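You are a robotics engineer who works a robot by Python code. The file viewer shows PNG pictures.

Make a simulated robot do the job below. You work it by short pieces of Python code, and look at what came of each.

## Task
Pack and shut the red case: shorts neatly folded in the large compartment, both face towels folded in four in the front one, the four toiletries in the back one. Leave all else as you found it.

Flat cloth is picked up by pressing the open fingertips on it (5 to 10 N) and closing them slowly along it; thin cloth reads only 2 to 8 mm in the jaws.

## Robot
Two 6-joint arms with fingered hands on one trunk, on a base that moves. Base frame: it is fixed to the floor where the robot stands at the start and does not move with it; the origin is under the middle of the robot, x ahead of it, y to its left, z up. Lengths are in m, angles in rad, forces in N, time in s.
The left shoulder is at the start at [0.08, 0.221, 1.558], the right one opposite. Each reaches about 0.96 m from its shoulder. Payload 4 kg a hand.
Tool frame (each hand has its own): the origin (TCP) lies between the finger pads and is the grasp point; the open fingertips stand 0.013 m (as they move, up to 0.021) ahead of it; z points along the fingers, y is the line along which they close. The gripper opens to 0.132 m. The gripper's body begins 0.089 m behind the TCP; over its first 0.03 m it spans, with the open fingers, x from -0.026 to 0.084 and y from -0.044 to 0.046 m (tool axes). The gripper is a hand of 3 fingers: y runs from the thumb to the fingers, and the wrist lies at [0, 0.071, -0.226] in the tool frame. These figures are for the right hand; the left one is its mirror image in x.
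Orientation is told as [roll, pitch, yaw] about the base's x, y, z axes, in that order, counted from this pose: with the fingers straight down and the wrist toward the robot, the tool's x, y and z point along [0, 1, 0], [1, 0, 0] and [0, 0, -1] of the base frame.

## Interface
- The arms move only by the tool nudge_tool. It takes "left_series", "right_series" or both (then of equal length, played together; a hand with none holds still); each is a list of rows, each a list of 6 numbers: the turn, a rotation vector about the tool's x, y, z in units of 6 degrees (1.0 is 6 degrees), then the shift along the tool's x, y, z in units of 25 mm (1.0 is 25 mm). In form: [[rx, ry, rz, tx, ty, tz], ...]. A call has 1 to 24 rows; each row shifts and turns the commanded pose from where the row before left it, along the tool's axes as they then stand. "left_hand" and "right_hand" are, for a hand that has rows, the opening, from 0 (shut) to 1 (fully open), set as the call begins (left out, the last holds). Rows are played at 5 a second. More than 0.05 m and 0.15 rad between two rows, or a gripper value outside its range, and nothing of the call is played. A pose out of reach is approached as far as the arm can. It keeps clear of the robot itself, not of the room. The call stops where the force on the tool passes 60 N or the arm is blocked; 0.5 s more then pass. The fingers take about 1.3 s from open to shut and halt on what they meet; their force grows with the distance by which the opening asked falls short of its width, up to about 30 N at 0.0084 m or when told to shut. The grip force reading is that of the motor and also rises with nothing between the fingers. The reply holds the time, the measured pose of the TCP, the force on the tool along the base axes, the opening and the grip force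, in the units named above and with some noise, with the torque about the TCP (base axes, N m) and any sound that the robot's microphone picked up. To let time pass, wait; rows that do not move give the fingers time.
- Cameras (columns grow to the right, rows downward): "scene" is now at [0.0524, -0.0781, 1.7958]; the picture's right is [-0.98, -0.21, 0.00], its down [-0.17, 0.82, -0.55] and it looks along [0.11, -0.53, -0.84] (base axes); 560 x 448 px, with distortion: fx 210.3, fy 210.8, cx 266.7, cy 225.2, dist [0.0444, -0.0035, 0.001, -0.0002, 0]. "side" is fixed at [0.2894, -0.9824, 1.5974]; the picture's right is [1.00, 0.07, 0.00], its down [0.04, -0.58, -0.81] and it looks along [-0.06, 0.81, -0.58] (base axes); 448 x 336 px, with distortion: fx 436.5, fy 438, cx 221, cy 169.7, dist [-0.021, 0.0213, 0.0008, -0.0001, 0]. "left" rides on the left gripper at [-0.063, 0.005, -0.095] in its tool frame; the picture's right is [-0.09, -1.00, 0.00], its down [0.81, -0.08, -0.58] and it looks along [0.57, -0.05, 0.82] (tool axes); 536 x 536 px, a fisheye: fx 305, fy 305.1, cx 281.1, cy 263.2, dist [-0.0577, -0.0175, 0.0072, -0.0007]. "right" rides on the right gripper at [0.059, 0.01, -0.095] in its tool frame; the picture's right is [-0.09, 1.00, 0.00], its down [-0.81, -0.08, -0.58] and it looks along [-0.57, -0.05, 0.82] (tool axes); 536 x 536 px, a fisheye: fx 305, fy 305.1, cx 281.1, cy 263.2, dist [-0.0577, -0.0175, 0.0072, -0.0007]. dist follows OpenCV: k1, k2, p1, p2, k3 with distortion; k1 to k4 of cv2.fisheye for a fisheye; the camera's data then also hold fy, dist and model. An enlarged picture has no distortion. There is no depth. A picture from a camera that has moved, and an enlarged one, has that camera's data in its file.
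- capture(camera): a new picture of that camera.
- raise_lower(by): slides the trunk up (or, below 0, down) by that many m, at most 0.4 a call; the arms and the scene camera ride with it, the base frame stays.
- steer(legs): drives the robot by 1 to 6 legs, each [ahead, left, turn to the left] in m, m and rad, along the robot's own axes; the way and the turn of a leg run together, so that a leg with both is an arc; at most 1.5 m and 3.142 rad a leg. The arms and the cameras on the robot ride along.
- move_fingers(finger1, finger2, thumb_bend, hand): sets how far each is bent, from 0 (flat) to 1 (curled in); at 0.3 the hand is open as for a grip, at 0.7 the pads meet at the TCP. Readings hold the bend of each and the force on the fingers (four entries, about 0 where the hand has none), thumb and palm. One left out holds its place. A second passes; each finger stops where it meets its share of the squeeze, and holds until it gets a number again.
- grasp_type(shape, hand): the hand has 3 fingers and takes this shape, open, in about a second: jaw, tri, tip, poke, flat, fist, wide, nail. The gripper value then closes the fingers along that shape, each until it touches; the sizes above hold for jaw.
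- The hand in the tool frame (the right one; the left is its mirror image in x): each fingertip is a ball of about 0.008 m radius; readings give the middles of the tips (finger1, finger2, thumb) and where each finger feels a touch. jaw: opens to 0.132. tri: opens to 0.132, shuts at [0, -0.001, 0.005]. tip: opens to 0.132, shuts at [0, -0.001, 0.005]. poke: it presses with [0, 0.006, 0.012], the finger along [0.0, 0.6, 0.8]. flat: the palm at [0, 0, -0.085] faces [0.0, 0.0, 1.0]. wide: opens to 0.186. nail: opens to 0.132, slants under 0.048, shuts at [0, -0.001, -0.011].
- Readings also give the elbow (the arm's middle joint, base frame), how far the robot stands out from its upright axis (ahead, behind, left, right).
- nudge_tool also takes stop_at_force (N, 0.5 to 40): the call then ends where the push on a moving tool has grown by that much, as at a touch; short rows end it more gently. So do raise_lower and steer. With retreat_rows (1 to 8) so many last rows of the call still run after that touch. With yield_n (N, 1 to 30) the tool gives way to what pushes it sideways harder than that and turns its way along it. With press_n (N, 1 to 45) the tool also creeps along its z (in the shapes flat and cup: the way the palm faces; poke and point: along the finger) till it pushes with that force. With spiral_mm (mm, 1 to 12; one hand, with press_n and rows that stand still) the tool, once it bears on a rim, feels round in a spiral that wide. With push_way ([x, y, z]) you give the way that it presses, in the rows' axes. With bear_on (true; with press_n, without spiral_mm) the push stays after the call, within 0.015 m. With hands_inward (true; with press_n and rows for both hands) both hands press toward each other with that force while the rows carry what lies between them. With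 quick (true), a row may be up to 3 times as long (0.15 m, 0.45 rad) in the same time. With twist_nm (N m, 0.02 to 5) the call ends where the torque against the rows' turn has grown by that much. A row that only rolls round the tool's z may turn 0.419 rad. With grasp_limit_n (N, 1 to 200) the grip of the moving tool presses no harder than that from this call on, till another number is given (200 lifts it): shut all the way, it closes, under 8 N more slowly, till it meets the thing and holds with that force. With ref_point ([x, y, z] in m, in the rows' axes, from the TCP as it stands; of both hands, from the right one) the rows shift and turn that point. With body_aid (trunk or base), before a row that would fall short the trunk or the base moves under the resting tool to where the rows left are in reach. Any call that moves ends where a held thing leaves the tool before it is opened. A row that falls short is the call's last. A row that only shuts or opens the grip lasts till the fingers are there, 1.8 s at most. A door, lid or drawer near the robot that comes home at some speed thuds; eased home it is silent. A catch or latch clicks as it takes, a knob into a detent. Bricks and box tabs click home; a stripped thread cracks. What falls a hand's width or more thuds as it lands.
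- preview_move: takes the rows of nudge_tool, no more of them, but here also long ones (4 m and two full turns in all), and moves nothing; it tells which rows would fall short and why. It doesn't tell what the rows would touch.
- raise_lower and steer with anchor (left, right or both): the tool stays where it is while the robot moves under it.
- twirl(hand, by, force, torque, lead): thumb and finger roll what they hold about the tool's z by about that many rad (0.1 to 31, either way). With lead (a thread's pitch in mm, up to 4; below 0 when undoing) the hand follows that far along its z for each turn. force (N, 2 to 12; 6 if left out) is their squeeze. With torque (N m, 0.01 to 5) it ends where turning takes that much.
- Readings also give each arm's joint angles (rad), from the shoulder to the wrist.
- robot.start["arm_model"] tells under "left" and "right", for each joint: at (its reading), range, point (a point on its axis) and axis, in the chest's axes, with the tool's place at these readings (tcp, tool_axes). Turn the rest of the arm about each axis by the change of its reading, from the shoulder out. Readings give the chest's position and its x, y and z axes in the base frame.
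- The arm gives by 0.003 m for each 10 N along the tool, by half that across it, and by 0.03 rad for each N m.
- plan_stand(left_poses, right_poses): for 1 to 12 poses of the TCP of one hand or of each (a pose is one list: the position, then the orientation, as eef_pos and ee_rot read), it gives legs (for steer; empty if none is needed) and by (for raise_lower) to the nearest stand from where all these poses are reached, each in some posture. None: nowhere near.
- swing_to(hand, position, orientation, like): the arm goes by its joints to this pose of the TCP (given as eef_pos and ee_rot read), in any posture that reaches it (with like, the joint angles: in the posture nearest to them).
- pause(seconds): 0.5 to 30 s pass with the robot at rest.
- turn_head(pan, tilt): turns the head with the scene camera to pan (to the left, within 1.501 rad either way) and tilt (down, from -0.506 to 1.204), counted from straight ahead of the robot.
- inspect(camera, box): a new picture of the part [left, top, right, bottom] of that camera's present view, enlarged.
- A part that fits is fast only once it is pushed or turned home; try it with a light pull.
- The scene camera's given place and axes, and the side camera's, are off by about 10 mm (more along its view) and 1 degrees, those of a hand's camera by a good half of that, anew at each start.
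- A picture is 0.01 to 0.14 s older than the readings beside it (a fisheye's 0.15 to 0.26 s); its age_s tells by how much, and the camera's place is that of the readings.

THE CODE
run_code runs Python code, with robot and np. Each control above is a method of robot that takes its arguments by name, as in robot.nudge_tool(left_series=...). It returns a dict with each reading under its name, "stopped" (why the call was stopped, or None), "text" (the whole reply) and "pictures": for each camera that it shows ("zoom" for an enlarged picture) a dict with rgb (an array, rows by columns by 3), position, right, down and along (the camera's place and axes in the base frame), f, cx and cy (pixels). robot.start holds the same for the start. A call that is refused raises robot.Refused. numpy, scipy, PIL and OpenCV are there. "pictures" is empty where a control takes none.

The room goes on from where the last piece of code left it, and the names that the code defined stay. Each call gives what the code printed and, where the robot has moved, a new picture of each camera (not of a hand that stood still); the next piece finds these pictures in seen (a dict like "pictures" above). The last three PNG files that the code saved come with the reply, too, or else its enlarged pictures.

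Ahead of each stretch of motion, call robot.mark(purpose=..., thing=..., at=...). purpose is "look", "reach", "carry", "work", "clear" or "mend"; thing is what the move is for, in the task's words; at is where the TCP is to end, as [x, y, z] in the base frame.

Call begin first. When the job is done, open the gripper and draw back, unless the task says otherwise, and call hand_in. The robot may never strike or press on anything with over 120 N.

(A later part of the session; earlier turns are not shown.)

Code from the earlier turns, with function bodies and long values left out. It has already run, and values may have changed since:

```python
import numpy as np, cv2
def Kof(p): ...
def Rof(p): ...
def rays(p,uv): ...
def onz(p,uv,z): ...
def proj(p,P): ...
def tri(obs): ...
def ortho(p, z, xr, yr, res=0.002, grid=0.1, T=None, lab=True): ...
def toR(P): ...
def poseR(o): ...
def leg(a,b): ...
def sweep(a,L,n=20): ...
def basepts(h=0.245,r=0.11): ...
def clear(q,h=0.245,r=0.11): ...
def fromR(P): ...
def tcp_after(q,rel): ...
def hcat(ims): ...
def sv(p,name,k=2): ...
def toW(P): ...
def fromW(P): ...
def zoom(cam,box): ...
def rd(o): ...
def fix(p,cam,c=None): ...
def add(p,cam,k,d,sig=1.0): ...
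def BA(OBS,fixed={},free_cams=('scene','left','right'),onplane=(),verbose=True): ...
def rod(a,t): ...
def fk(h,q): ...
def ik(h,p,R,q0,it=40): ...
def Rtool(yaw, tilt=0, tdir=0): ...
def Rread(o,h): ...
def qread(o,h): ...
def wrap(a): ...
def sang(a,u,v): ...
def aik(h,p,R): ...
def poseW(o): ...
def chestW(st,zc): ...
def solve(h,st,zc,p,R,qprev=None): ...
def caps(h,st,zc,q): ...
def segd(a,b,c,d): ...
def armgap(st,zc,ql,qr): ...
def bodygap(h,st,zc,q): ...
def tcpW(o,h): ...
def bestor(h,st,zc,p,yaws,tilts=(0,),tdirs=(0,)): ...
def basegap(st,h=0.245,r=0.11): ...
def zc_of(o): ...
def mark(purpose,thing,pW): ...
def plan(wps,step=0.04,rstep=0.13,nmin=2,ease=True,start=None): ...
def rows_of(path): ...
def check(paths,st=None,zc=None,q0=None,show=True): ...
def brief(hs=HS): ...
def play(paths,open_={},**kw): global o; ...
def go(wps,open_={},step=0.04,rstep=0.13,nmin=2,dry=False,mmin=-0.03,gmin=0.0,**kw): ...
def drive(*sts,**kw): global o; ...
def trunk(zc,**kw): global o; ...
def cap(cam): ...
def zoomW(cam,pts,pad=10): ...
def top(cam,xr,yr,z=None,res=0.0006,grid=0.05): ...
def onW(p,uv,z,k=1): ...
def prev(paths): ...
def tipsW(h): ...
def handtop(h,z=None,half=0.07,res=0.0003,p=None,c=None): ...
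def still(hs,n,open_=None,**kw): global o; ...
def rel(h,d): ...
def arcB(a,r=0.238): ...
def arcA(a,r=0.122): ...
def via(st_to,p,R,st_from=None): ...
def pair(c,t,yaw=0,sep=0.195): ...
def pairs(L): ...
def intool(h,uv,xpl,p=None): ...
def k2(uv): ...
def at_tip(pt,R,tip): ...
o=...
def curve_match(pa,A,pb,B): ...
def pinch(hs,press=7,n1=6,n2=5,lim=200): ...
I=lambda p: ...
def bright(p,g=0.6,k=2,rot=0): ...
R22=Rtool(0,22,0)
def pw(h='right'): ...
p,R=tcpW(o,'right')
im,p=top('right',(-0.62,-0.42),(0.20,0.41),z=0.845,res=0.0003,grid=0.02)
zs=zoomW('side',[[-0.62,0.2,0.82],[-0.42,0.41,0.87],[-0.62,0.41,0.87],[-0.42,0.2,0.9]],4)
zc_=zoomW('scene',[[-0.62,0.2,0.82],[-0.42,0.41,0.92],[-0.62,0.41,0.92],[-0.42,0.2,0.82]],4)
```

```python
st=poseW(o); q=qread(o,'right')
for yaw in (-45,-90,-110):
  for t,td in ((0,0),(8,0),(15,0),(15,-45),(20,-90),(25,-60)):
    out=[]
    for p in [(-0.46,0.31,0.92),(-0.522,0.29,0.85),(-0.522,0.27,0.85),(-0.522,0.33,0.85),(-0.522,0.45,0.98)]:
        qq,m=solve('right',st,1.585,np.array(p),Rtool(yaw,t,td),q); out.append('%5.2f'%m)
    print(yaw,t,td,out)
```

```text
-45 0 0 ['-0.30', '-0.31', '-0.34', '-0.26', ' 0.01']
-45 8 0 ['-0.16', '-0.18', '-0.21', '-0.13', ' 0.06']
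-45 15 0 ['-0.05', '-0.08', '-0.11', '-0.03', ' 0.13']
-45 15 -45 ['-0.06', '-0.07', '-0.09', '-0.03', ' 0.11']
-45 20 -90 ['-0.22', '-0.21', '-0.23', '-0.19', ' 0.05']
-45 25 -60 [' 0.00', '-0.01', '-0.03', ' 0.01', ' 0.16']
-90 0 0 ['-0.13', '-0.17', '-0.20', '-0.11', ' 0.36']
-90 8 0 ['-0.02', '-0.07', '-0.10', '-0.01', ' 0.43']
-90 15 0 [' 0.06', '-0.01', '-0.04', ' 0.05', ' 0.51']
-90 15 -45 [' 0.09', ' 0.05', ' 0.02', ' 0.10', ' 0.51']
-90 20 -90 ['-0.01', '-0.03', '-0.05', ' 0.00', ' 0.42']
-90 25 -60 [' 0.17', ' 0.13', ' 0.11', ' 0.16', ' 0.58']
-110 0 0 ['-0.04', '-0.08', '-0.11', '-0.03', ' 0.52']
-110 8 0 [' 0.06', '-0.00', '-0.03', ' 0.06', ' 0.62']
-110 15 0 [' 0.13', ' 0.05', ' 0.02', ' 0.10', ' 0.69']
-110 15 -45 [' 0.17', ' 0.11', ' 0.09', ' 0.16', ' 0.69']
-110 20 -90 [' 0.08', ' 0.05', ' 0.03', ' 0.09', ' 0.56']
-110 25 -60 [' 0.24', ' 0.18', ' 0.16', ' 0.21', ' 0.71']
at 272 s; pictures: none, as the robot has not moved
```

```python
mark('look','orange face towel',[-0.445,0.305,0.925])
go({'right':[((-0.485,0.345,0.945),Rtool(-45,20,-15)),((-0.445,0.305,0.925),Rtool(-90,13,-35))]},{'right':0.045},step=0.03)
p=cap('right'); print(toW(p['position']))
zr=zoomW('right',[[-0.52,0.24,0.87],[-0.44,0.24,0.87],[-0.52,0.385,0.826],[-0.44,0.385,0.826]],4); bright(zr,0.75,2).save('a.png')
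im,p=top('right',(-0.62,-0.42),(0.20,0.41),z=0.845,res=0.0003,grid=0.02); im.save('b.png')
```

```text
rows 14 {'right': (np.float64(0.03), 13, np.float64(0.03))} armgap 0.318@0 body 0.064 jump 0.10 lowest link 1.10
right [-0.4447  0.3046  0.9245] yaw -91 z [ 0.19 -0.13 -0.97] F [1.5 1.2 0.4] w 0.045 g 0.1
[[-0.3982  0.3092  1.0335]]
at 275 s; pictures: scene, right, side, a.png, b.png
```

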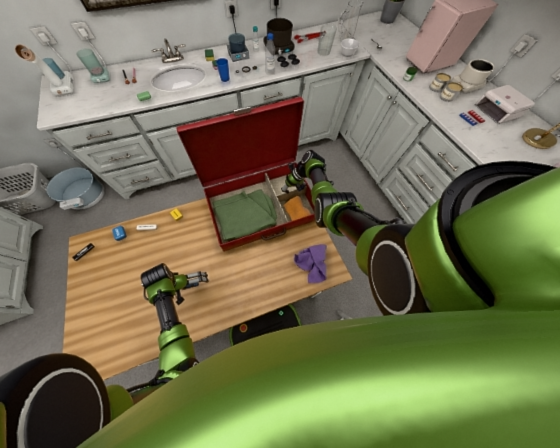

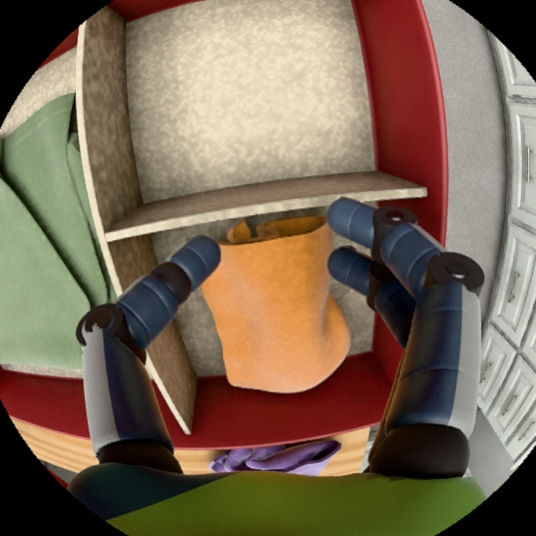

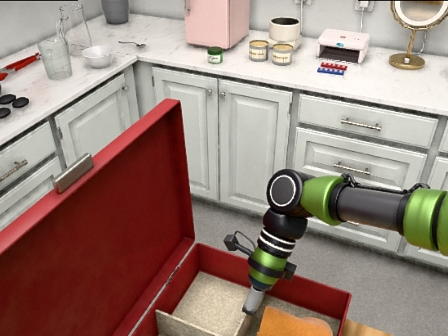

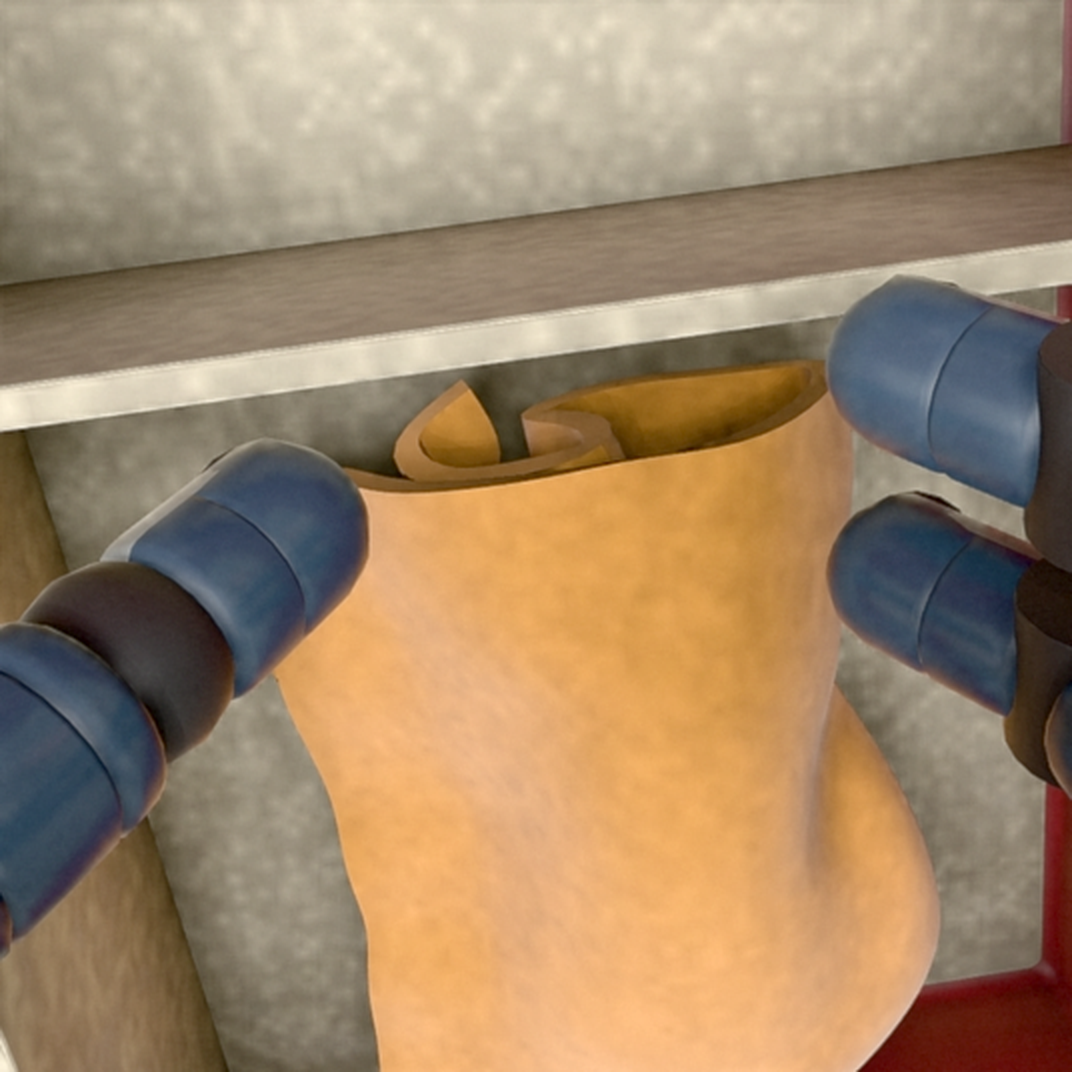

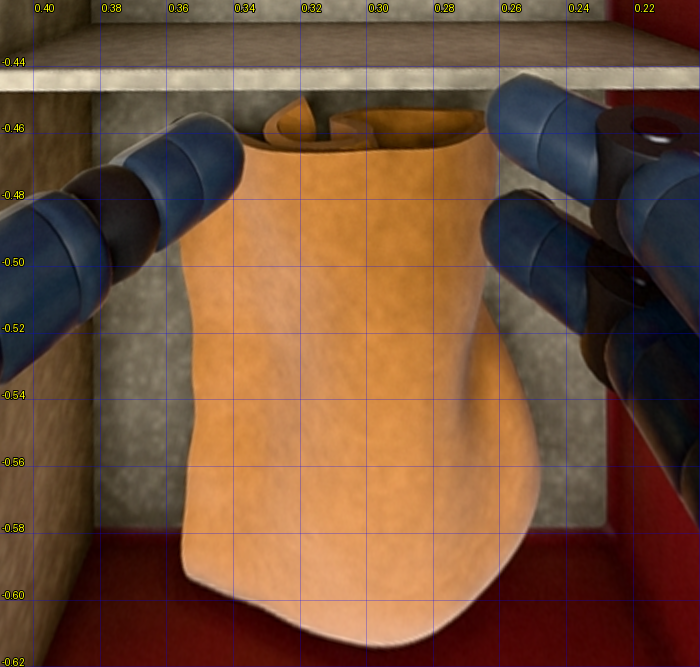

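```python
st=poseW(o); q=qread(o,'right')
for p in [(-0.512,0.288,0.861),(-0.52,0.30,1.0),(-0.60,0.36,1.06),(-0.72,0.44,1.04),(-0.80,0.48,0.96),(-0.80,0.56,0.90),(-0.80,0.66,0.85),(-0.80,0.55,0.837),(-0.80,0.66,0.97),(-0.80,0.82,0.85),(-0.80,0.70,0.84)]:
    out=[]
    for t,td in ((0,0),(10,0),(15,-30),(15,30),(25,0),(20,-90),(20,90)):
        qq,m=solve('right',st,1.585,np.array(p),Rtool(-90,t,td),q); out.append('%5.2f/%.2f'%(m,bodygap('right',st,1.585,qq)))
    print(p,out)
zs=zoomW('side',[[-0.62,0.2,0.82],[-0.42,0.41,0.87],[-0.62,0.41,0.87],[-0.42,0.2,0.9]],4); sv(zs,'b.png',1.5)
im,zc_=top('scene',(-0.62,-0.42),(0.20,0.41),z=0.865,res=0.0003,grid=0.02)
im2,p=top('right',(-0.62,-0.42),(0.20,0.41),z=0.865,res=0.0003,grid=0.02); hcat([im,im2]).save('a.png')
```

```text
(-0.512, 0.288, 0.861) ['-0.17/0.13', '-0.05/0.12', ' 0.05/0.10', '-0.11/0.13', ' 0.06/0.09', '-0.03/0.11', '-0.42/0.13']
(-0.52, 0.3, 1.0) [' 0.19/0.09', ' 0.26/0.09', ' 0.33/0.08', ' 0.23/0.09', ' 0.39/0.07', ' 0.28/0.08', ' 0.07/0.12']
(-0.6, 0.36, 1.06) ['-0.01/0.07', ' 0.09/0.06', ' 0.17/0.06', ' 0.09/0.07', ' 0.27/0.06', ' 0.07/0.06', '-0.07/0.08']
(-0.72, 0.44, 1.04) [' 0.08/0.05', ' 0.21/0.03', ' 0.32/0.03', ' 0.18/0.03', ' 0.40/-0.01', ' 0.16/0.06', '-0.04/0.05']
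(-0.8, 0.48, 0.96) [' 0.36/0.01', ' 0.51/0.00', ' 0.50/0.03', ' 0.41/-0.02', ' 0.49/-0.02', ' 0.50/0.06', ' 0.11/0.01']
(-0.8, 0.56, 0.9) [' 0.71/0.06', ' 0.67/0.06', ' 0.66/0.07', ' 0.65/0.04', ' 0.56/0.07', ' 0.73/0.07', ' 0.49/0.03']
(-0.8, 0.66, 0.85) [' 0.69/0.07', ' 0.74/0.07', ' 0.74/0.07', ' 0.73/0.07', ' 0.74/0.09', ' 0.61/0.06', ' 0.59/0.06']
(-0.8, 0.55, 0.837) [' 0.72/0.05', ' 0.73/0.05', ' 0.72/0.07', ' 0.72/0.04', ' 0.64/0.06', ' 0.71/0.07', ' 0.54/0.04']
(-0.8, 0.66, 0.97) [' 0.64/0.07', ' 0.59/0.08', ' 0.59/0.08', ' 0.58/0.08', ' 0.57/0.10', ' 0.59/0.06', ' 0.69/0.06']
(-0.8, 0.82, 0.85) [' 0.39/0.04', ' 0.44/0.04', ' 0.40/0.04', ' 0.46/0.05', ' 0.28/0.05', ' 0.21/0.02', ' 0.39/0.05']
(-0.8, 0.7, 0.84) [' 0.59/0.06', ' 0.64/0.07', ' 0.63/0.07', ' 0.64/0.07', ' 0.63/0.08', ' 0.48/0.05', ' 0.51/0.06']
at 275 s; pictures: b.png, a.png
```

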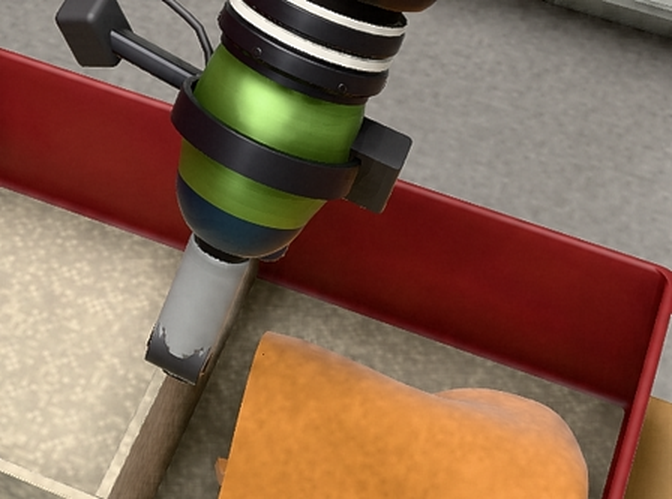

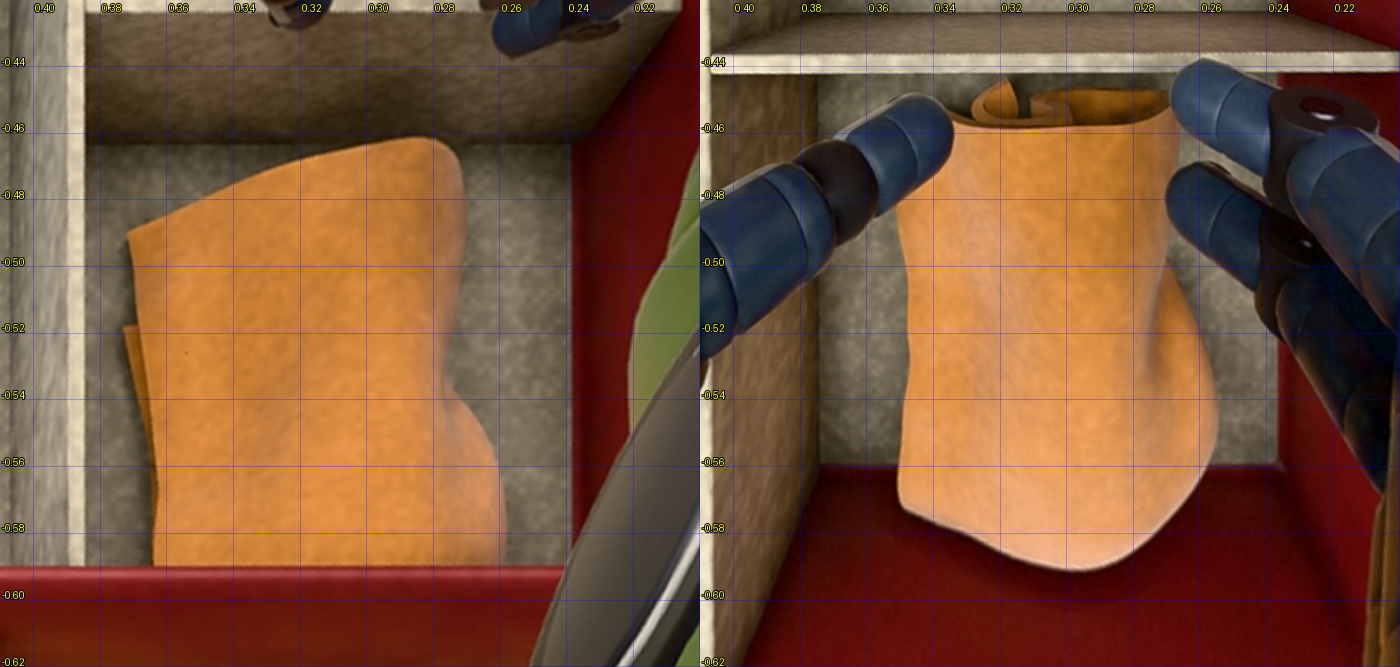

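```python
RK=Rtool(-95,16,-12)
mark('mend','orange face towel',[-0.515,0.292,0.863])
go({'right':[((-0.495,0.295,0.918),RK),((-0.515,0.292,0.89),RK),((-0.515,0.292,0.863),RK)]},{'right':0.038},step=0.02)
sv(cap('right'),'a.png',1.5)
still(['right'],5,0.0,grasp_limit_n=7.5); brief(['right'])
still(['right'],1,0.0,grasp_limit_n=12); brief(['right'])
sv(cap('right'),'b.png',1.5)
```

```text
rows 8 {'right': (np.float64(0.06), 0, np.float64(0.08))} armgap 0.318@0 body 0.086 jump 0.13 lowest link 1.03
right [-0.5156  0.2921  0.8639] yaw -95 z [ 0.27 -0.06 -0.96] F [1.2 1.1 0.5] w 0.0366 g 0.0
right [-0.5158  0.292   0.8643] yaw -95 z [ 0.27 -0.06 -0.96] F [1.4 0.9 1.2] w 0.0091 g 0.1
right [-0.5157  0.2923  0.864 ] yaw -95 z [ 0.27 -0.06 -0.96] F [1.1 1.  0.7] w 0.0094 g 11.6
at 280 s; pictures: scene, right, side, a.png, b.png
```

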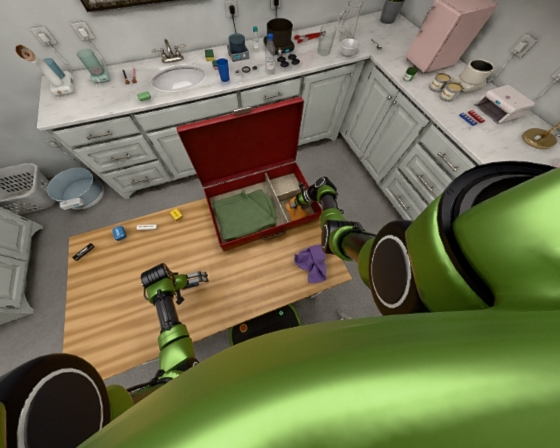

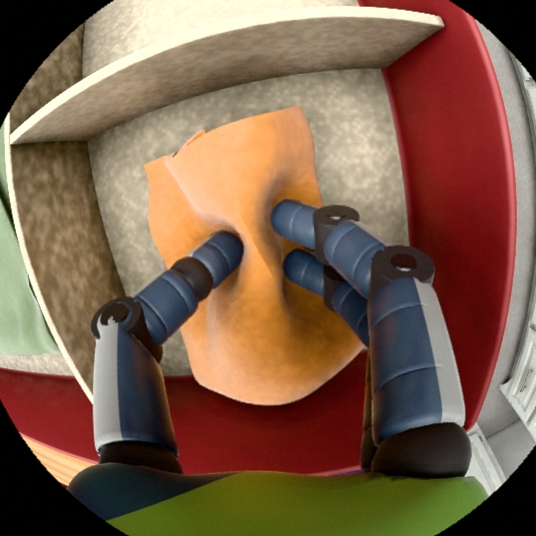

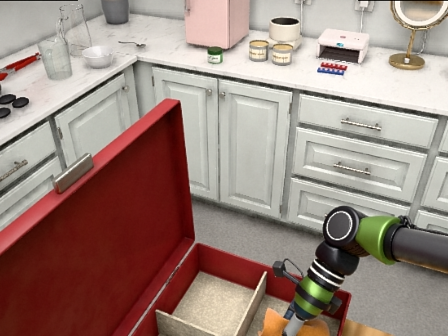

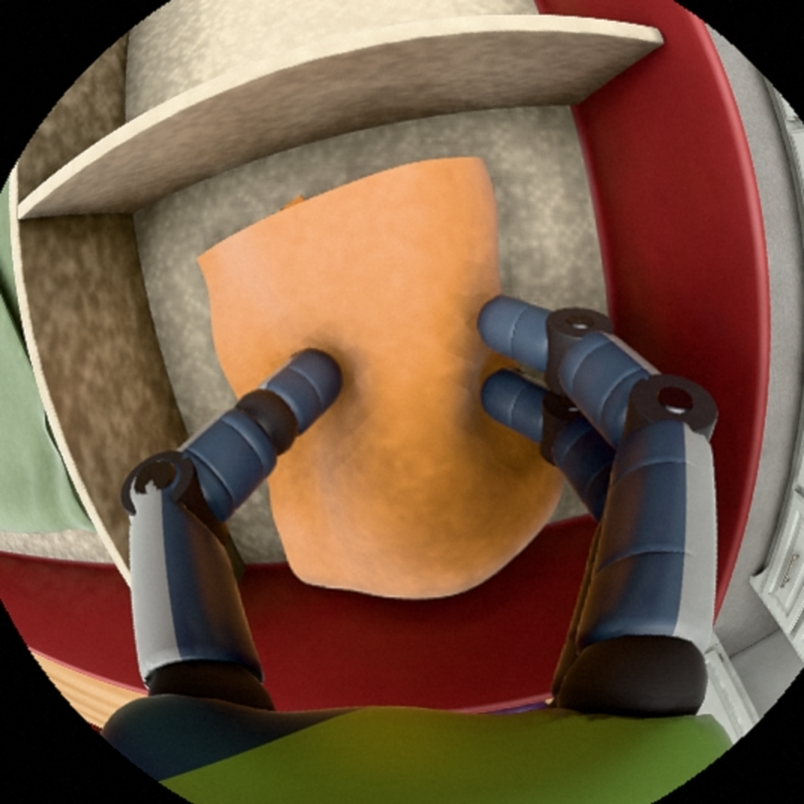

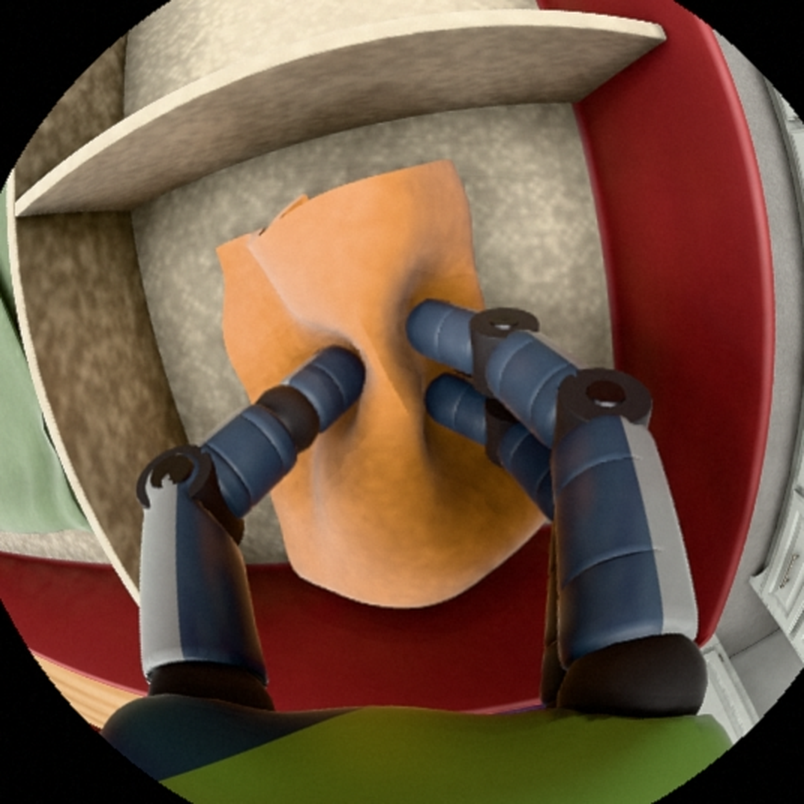

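```python
mark('mend','orange face towel',[-0.79,0.48,1.02])
go({'right':[((-0.52,0.298,0.96),Rtool(-93,14,-20)),((-0.55,0.32,1.07),Rtool(-90,15,-30)),((-0.68,0.41,1.07),Rtool(-90,15,-40)),((-0.79,0.48,1.02),Rtool(-90,15,-60))]},step=0.035)
tw=[[-0.88,0.42,0.84],[-0.70,0.54,1.03],[-0.88,0.54,1.03],[-0.70,0.42,0.84],[-0.88,0.54,0.84],[-0.70,0.54,0.84]]
zl=zoomW('left',tw,4); bright(zl,0.9,2,-90).save('a.png')
zc_=zoomW('scene',tw,4); sv(zc_,'b.png',1.5)
```

```text
rows 16 {'right': (np.float64(0.14), 8, np.float64(0.34))} armgap 0.302@11 body 0.028 jump 0.17 lowest link 1.05
right [-0.7896  0.4802  1.0204] yaw -91 z [ 0.13 -0.22 -0.97] F [1.5 1.1 0. ] w 0.0096 g 12.4
at 284 s; pictures: scene, right, side, a.png, b.png
```

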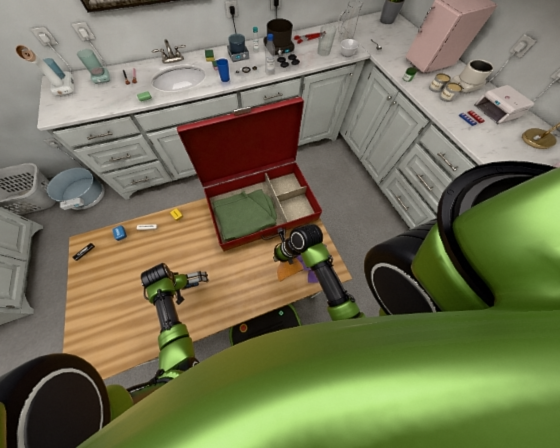

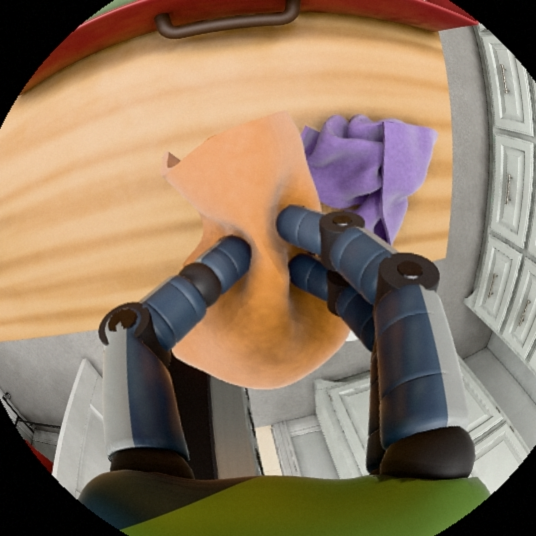

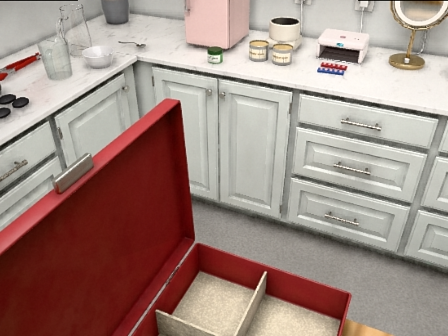

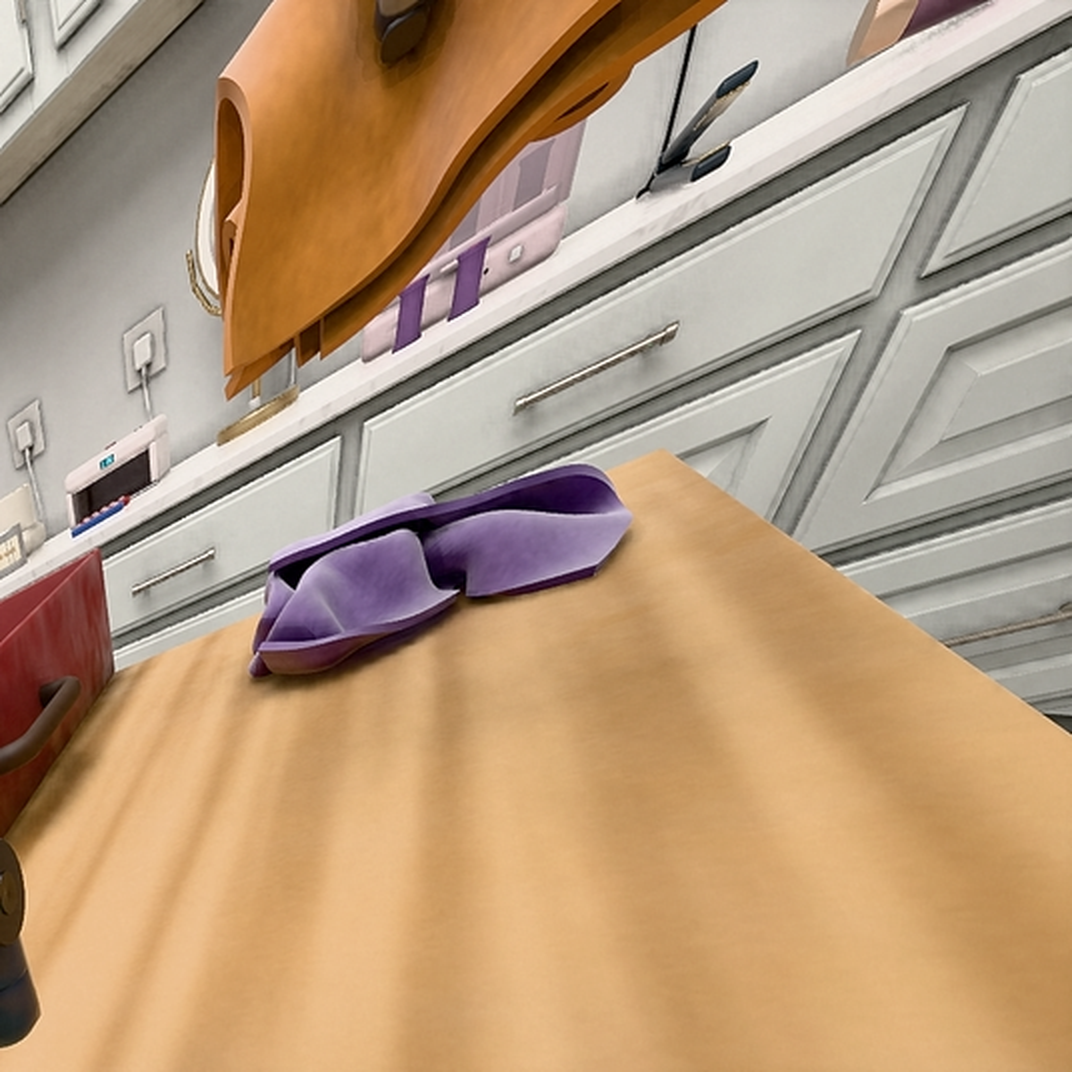

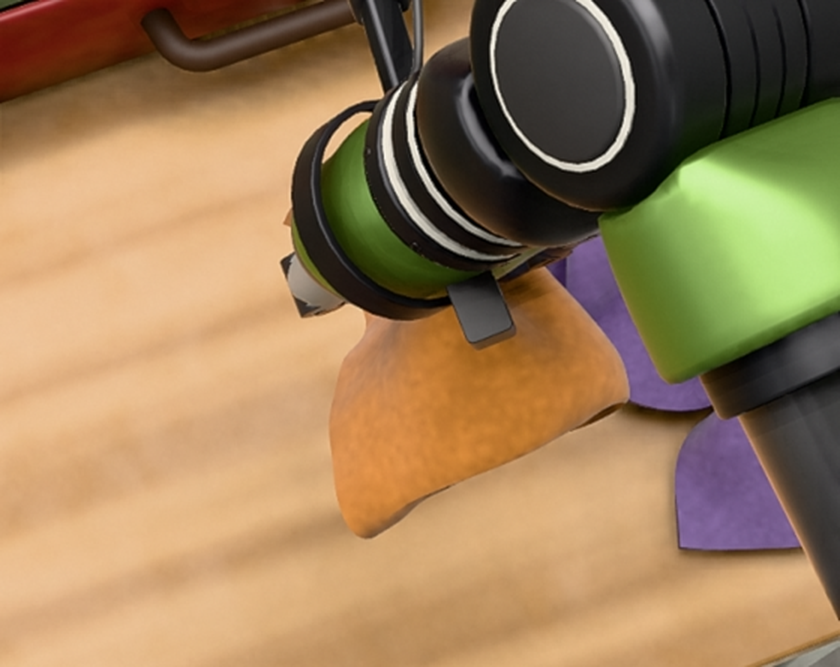

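```python
go({'right':[((-0.79,0.55,0.95),Rtool(-90,10,-70))]},step=0.035)
tw=[[-0.88,0.50,0.85],[-0.71,0.60,0.98],[-0.88,0.60,0.98],[-0.71,0.50,0.85],[-0.88,0.60,0.85],[-0.71,0.60,0.85]]
zl=zoomW('left',tw,2); bright(zl,0.7,2,-90).save('a.png')
zc_=zoomW('scene',tw,4); sv(zc_,'b.png',1.5)
sv(cap('right'),'c.png',1.5)
```

```text
rows 5 {'right': (np.float64(0.37), 0, np.float64(0.6))} armgap 0.255@4 body 0.044 jump 0.07 lowest link 1.13
right [-0.7894  0.5492  0.9489] yaw -90 z [ 0.05 -0.17 -0.98] F [1.  1.  0.3] w 0.0096 g 11.7
at 286 s; pictures: scene, right, side, a.png, b.png, c.png
```

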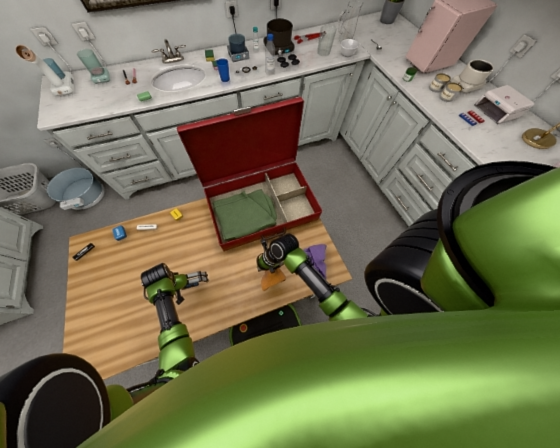

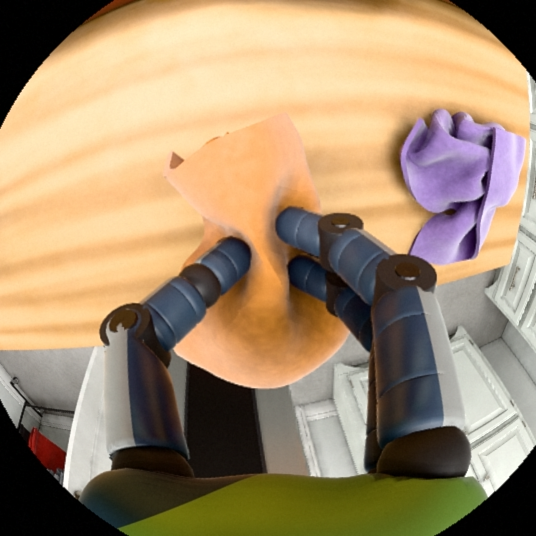

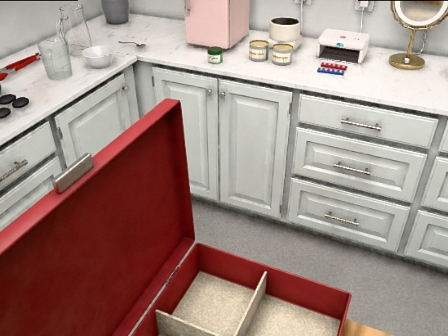

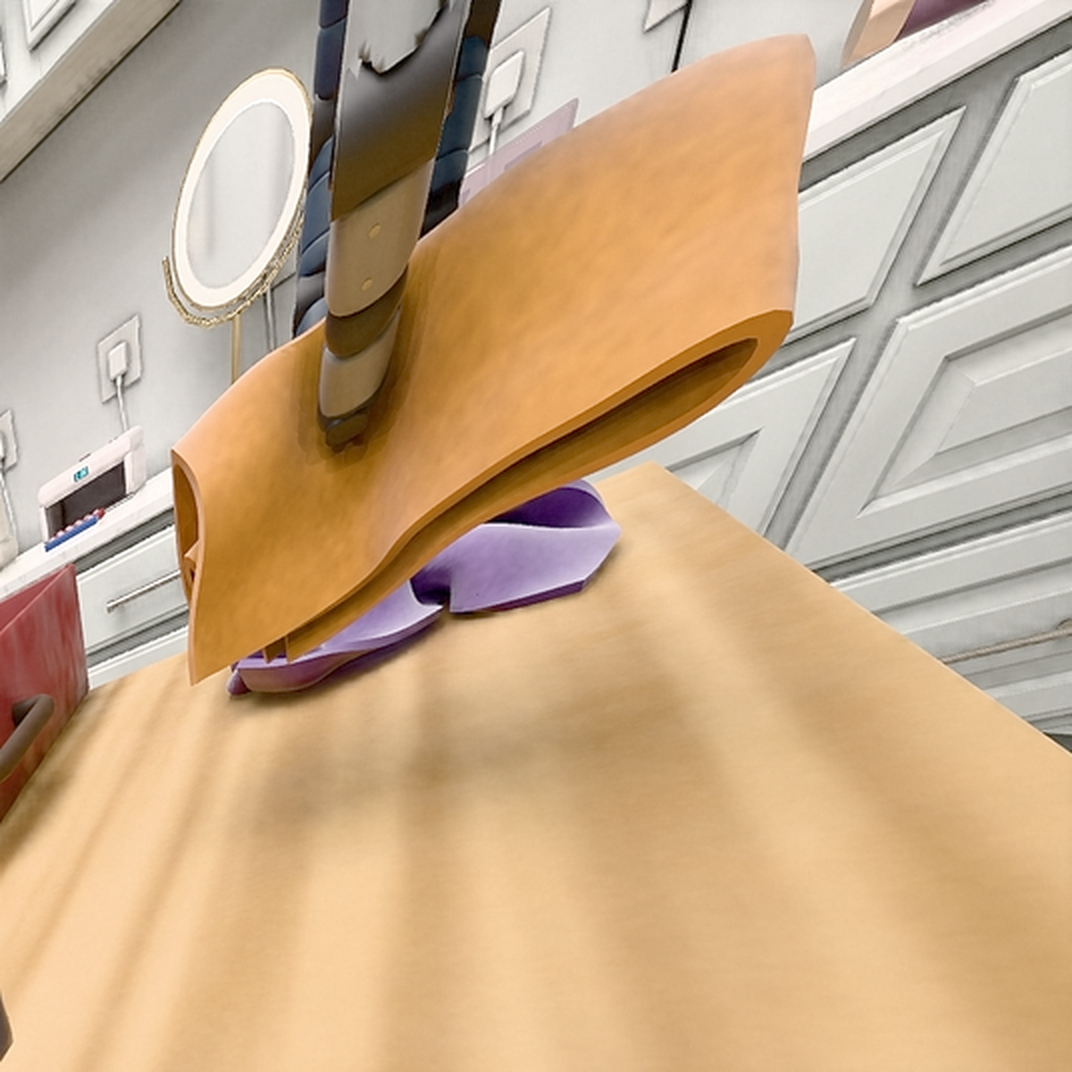

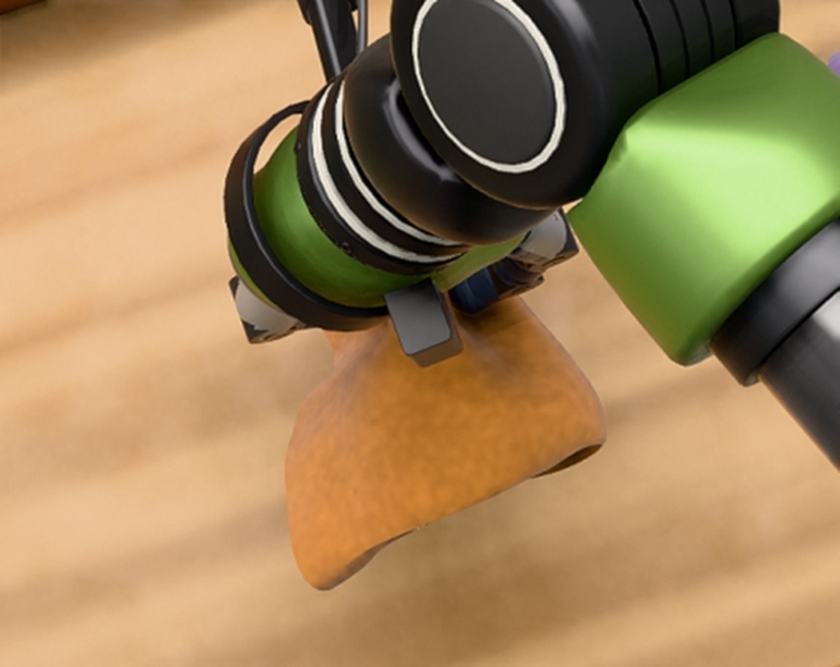

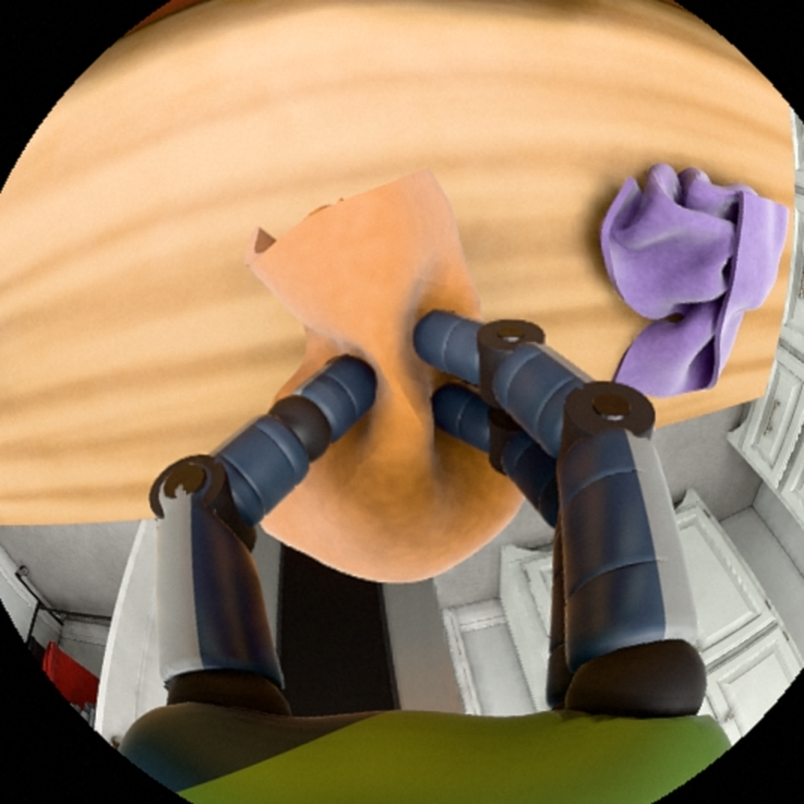

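```python
q=qread(o,'right')
for yaw in (0,-15,-30):
  print(yaw,[ (t,round(solve('right',st,1.585,np.array((-0.77,0.62,0.945)),Rtool(yaw,t,td),q)[1],2)) for t,td in ((10,0),(15,0),(20,0),(15,45),(20,45),(25,60))])
c=go({'right':[((-0.77,0.62,0.945),Rtool(-10,22,40))]},dry=True)
```

```text
0 [(10, np.float64(-0.02)), (15, np.float64(0.06)), (20, np.float64(0.14)), (15, np.float64(0.04)), (20, np.float64(0.12)), (25, np.float64(0.12))]
-15 [(10, np.float64(0.08)), (15, np.float64(0.16)), (20, np.float64(0.25)), (15, np.float64(0.13)), (20, np.float64(0.19)), (25, np.float64(0.17))]
-30 [(10, np.float64(0.21)), (15, np.float64(0.29)), (20, np.float64(0.39)), (15, np.float64(0.23)), (20, np.float64(0.29)), (25, np.float64(0.25))]
rows 13 {'right': (np.float64(0.22), 12, np.float64(0.22))} armgap 0.201@12 body 0.064 jump 0.11 lowest link 1.12
at 286 s; pictures: none, as the robot has not moved
```

```python
mark('look','orange face towel',[-0.77,0.62,0.945])
go({'right':[((-0.77,0.62,0.945),Rtool(-8,22,45))]})
tw=[[-0.85,0.56,0.86],[-0.70,0.69,0.97],[-0.85,0.69,0.97],[-0.70,0.56,0.86],[-0.85,0.69,0.86],[-0.70,0.69,0.86]]
zl=zoomW('left',tw,2); bright(zl,0.6,2,-90).save('a.png')
zc_=zoomW('scene',tw,4); sv(zc_,'b.png',1.5)
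```

```text
rows 13 {'right': (np.float64(0.19), 12, np.float64(0.19))} armgap 0.202@12 body 0.063 jump 0.12 lowest link 1.12
right [-0.7705  0.6199  0.9446] yaw -10 z [ 0.26  0.26 -0.93] F [ 4.   2.8 -1.2] w 0.0094 g 11.8
at 289 s; pictures: scene, right, side, a.png, b.png
```

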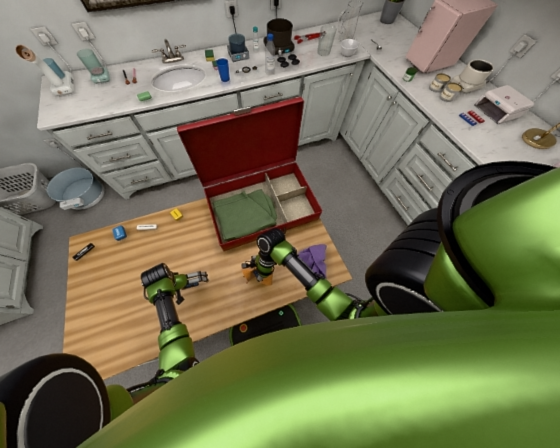

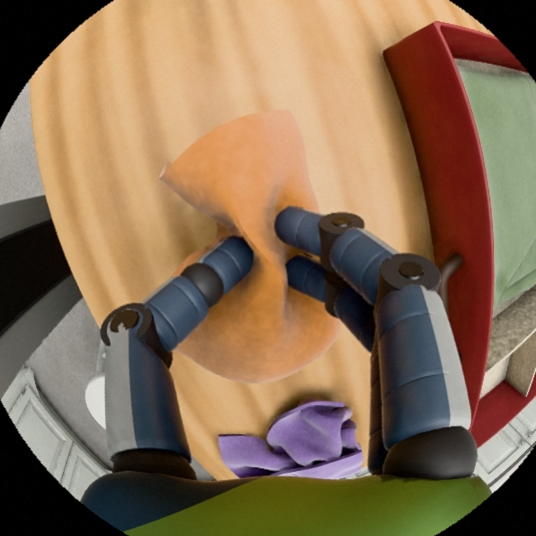

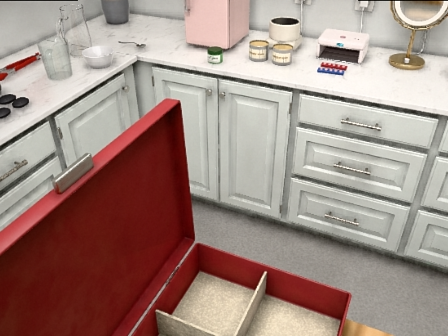

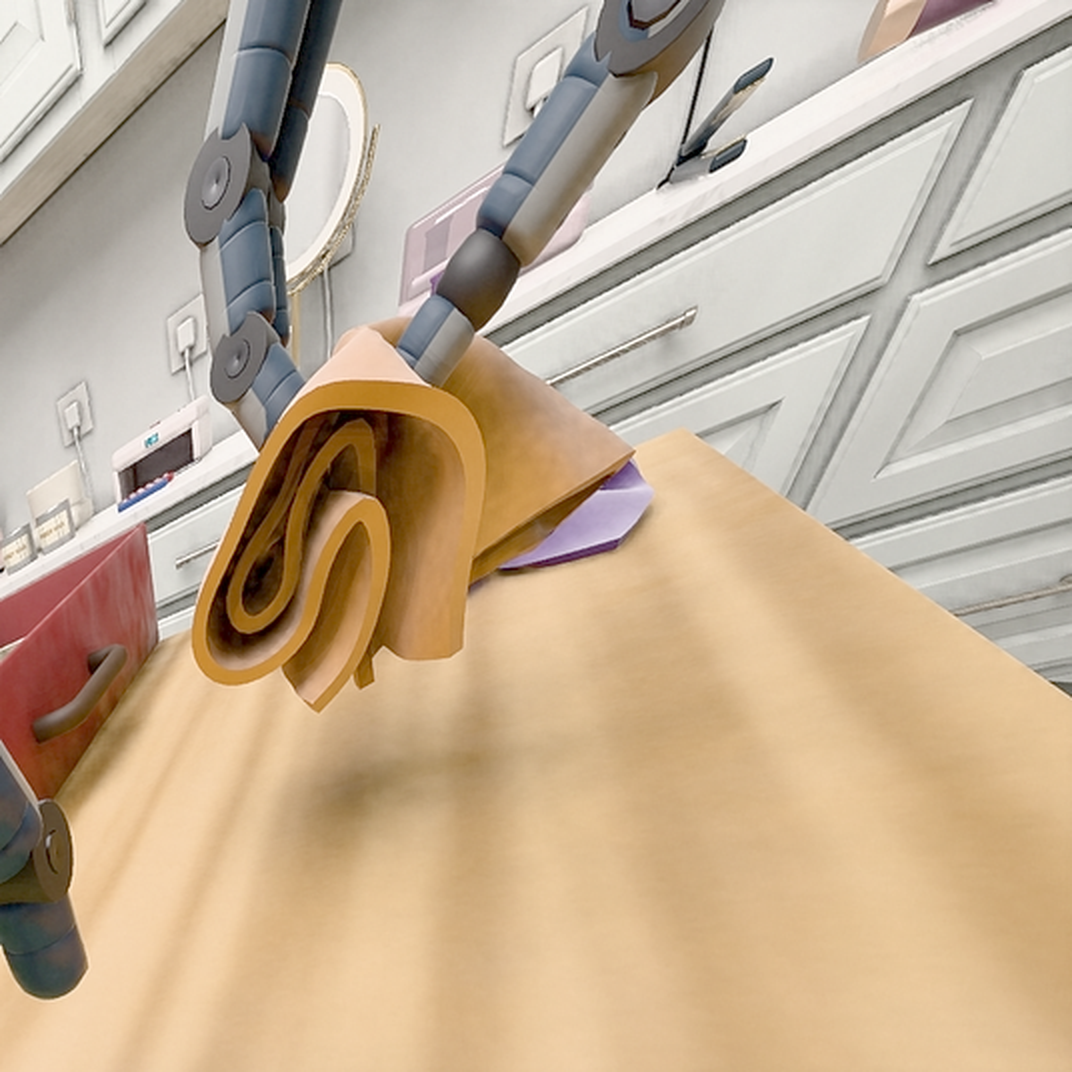

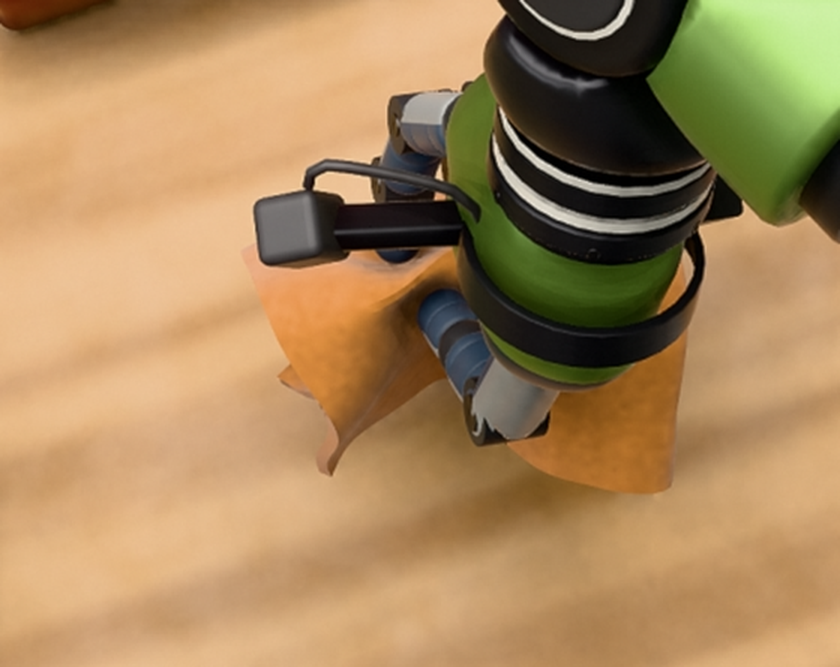

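```python
mark('mend','orange face towel',[-0.77,0.62,0.945])
still(['right'],3,0.0135); brief(['right'])
zl=zoomW('left',tw,2); bright(zl,0.6,2,-90).save('a.png')
```

```text
right [-0.7695  0.62    0.9451] yaw -10 z [ 0.27  0.26 -0.93] F [ 4.   3.5 -0.6] w 0.0162 g 8.6
at 291 s; pictures: scene, right, side, a.png
```

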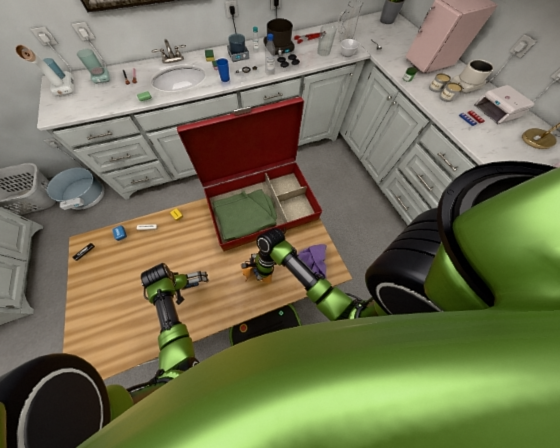

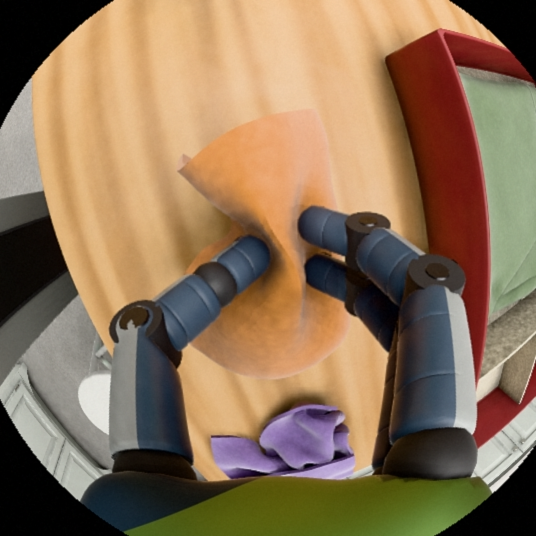

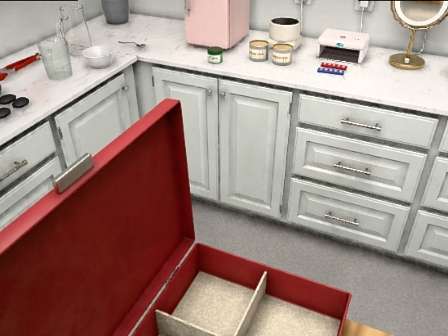

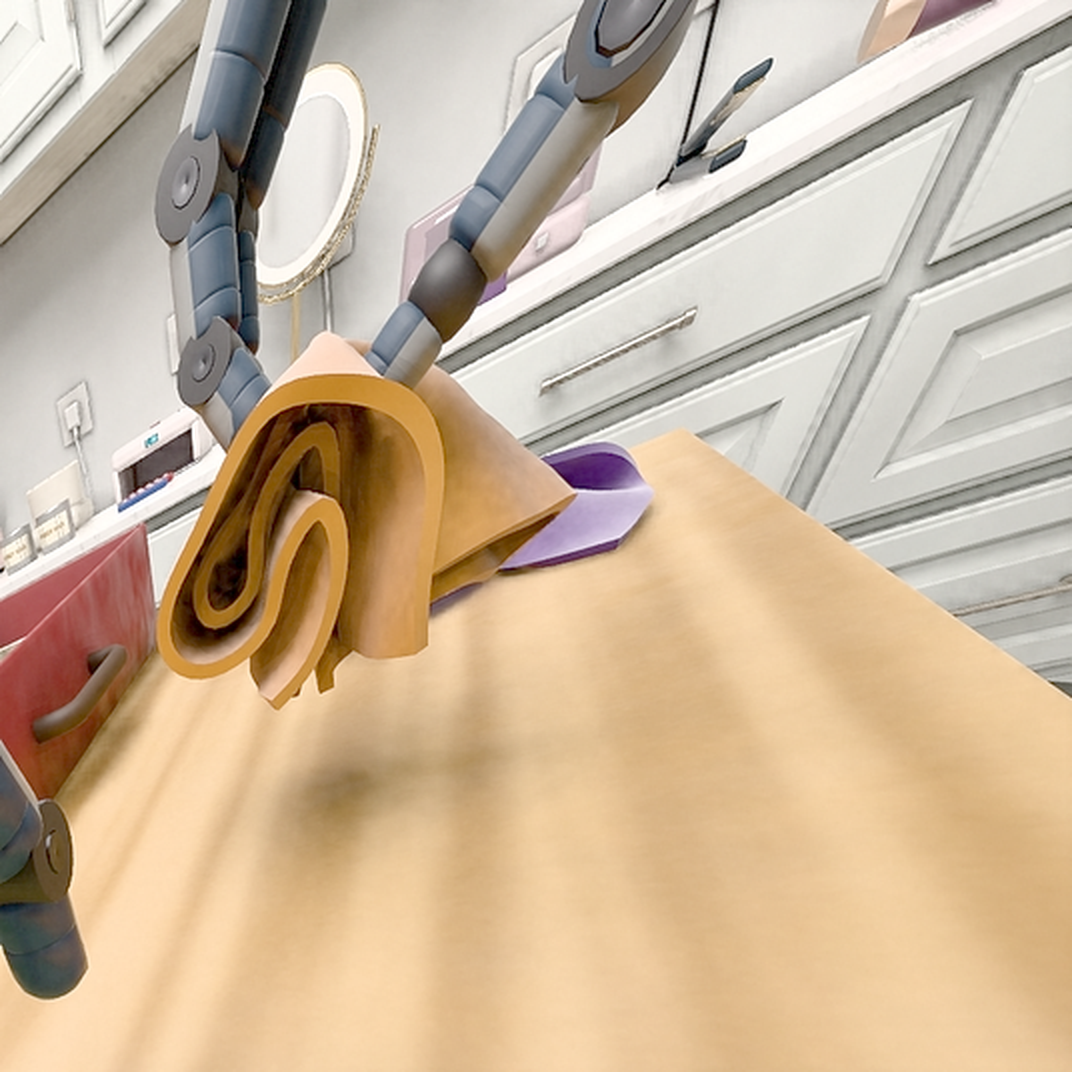

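```python
still(['right'],3,0.0205); brief(['right'])
zl=zoomW('left',tw,2); bright(zl,0.6,2,-90).save('a.png')
```

```text
right [-0.7695  0.62    0.9452] yaw -10 z [ 0.27  0.26 -0.93] F [ 4.2  3.4 -0.4] w 0.0214 g 0.0
at 292 s; pictures: scene, right, side, a.png
```

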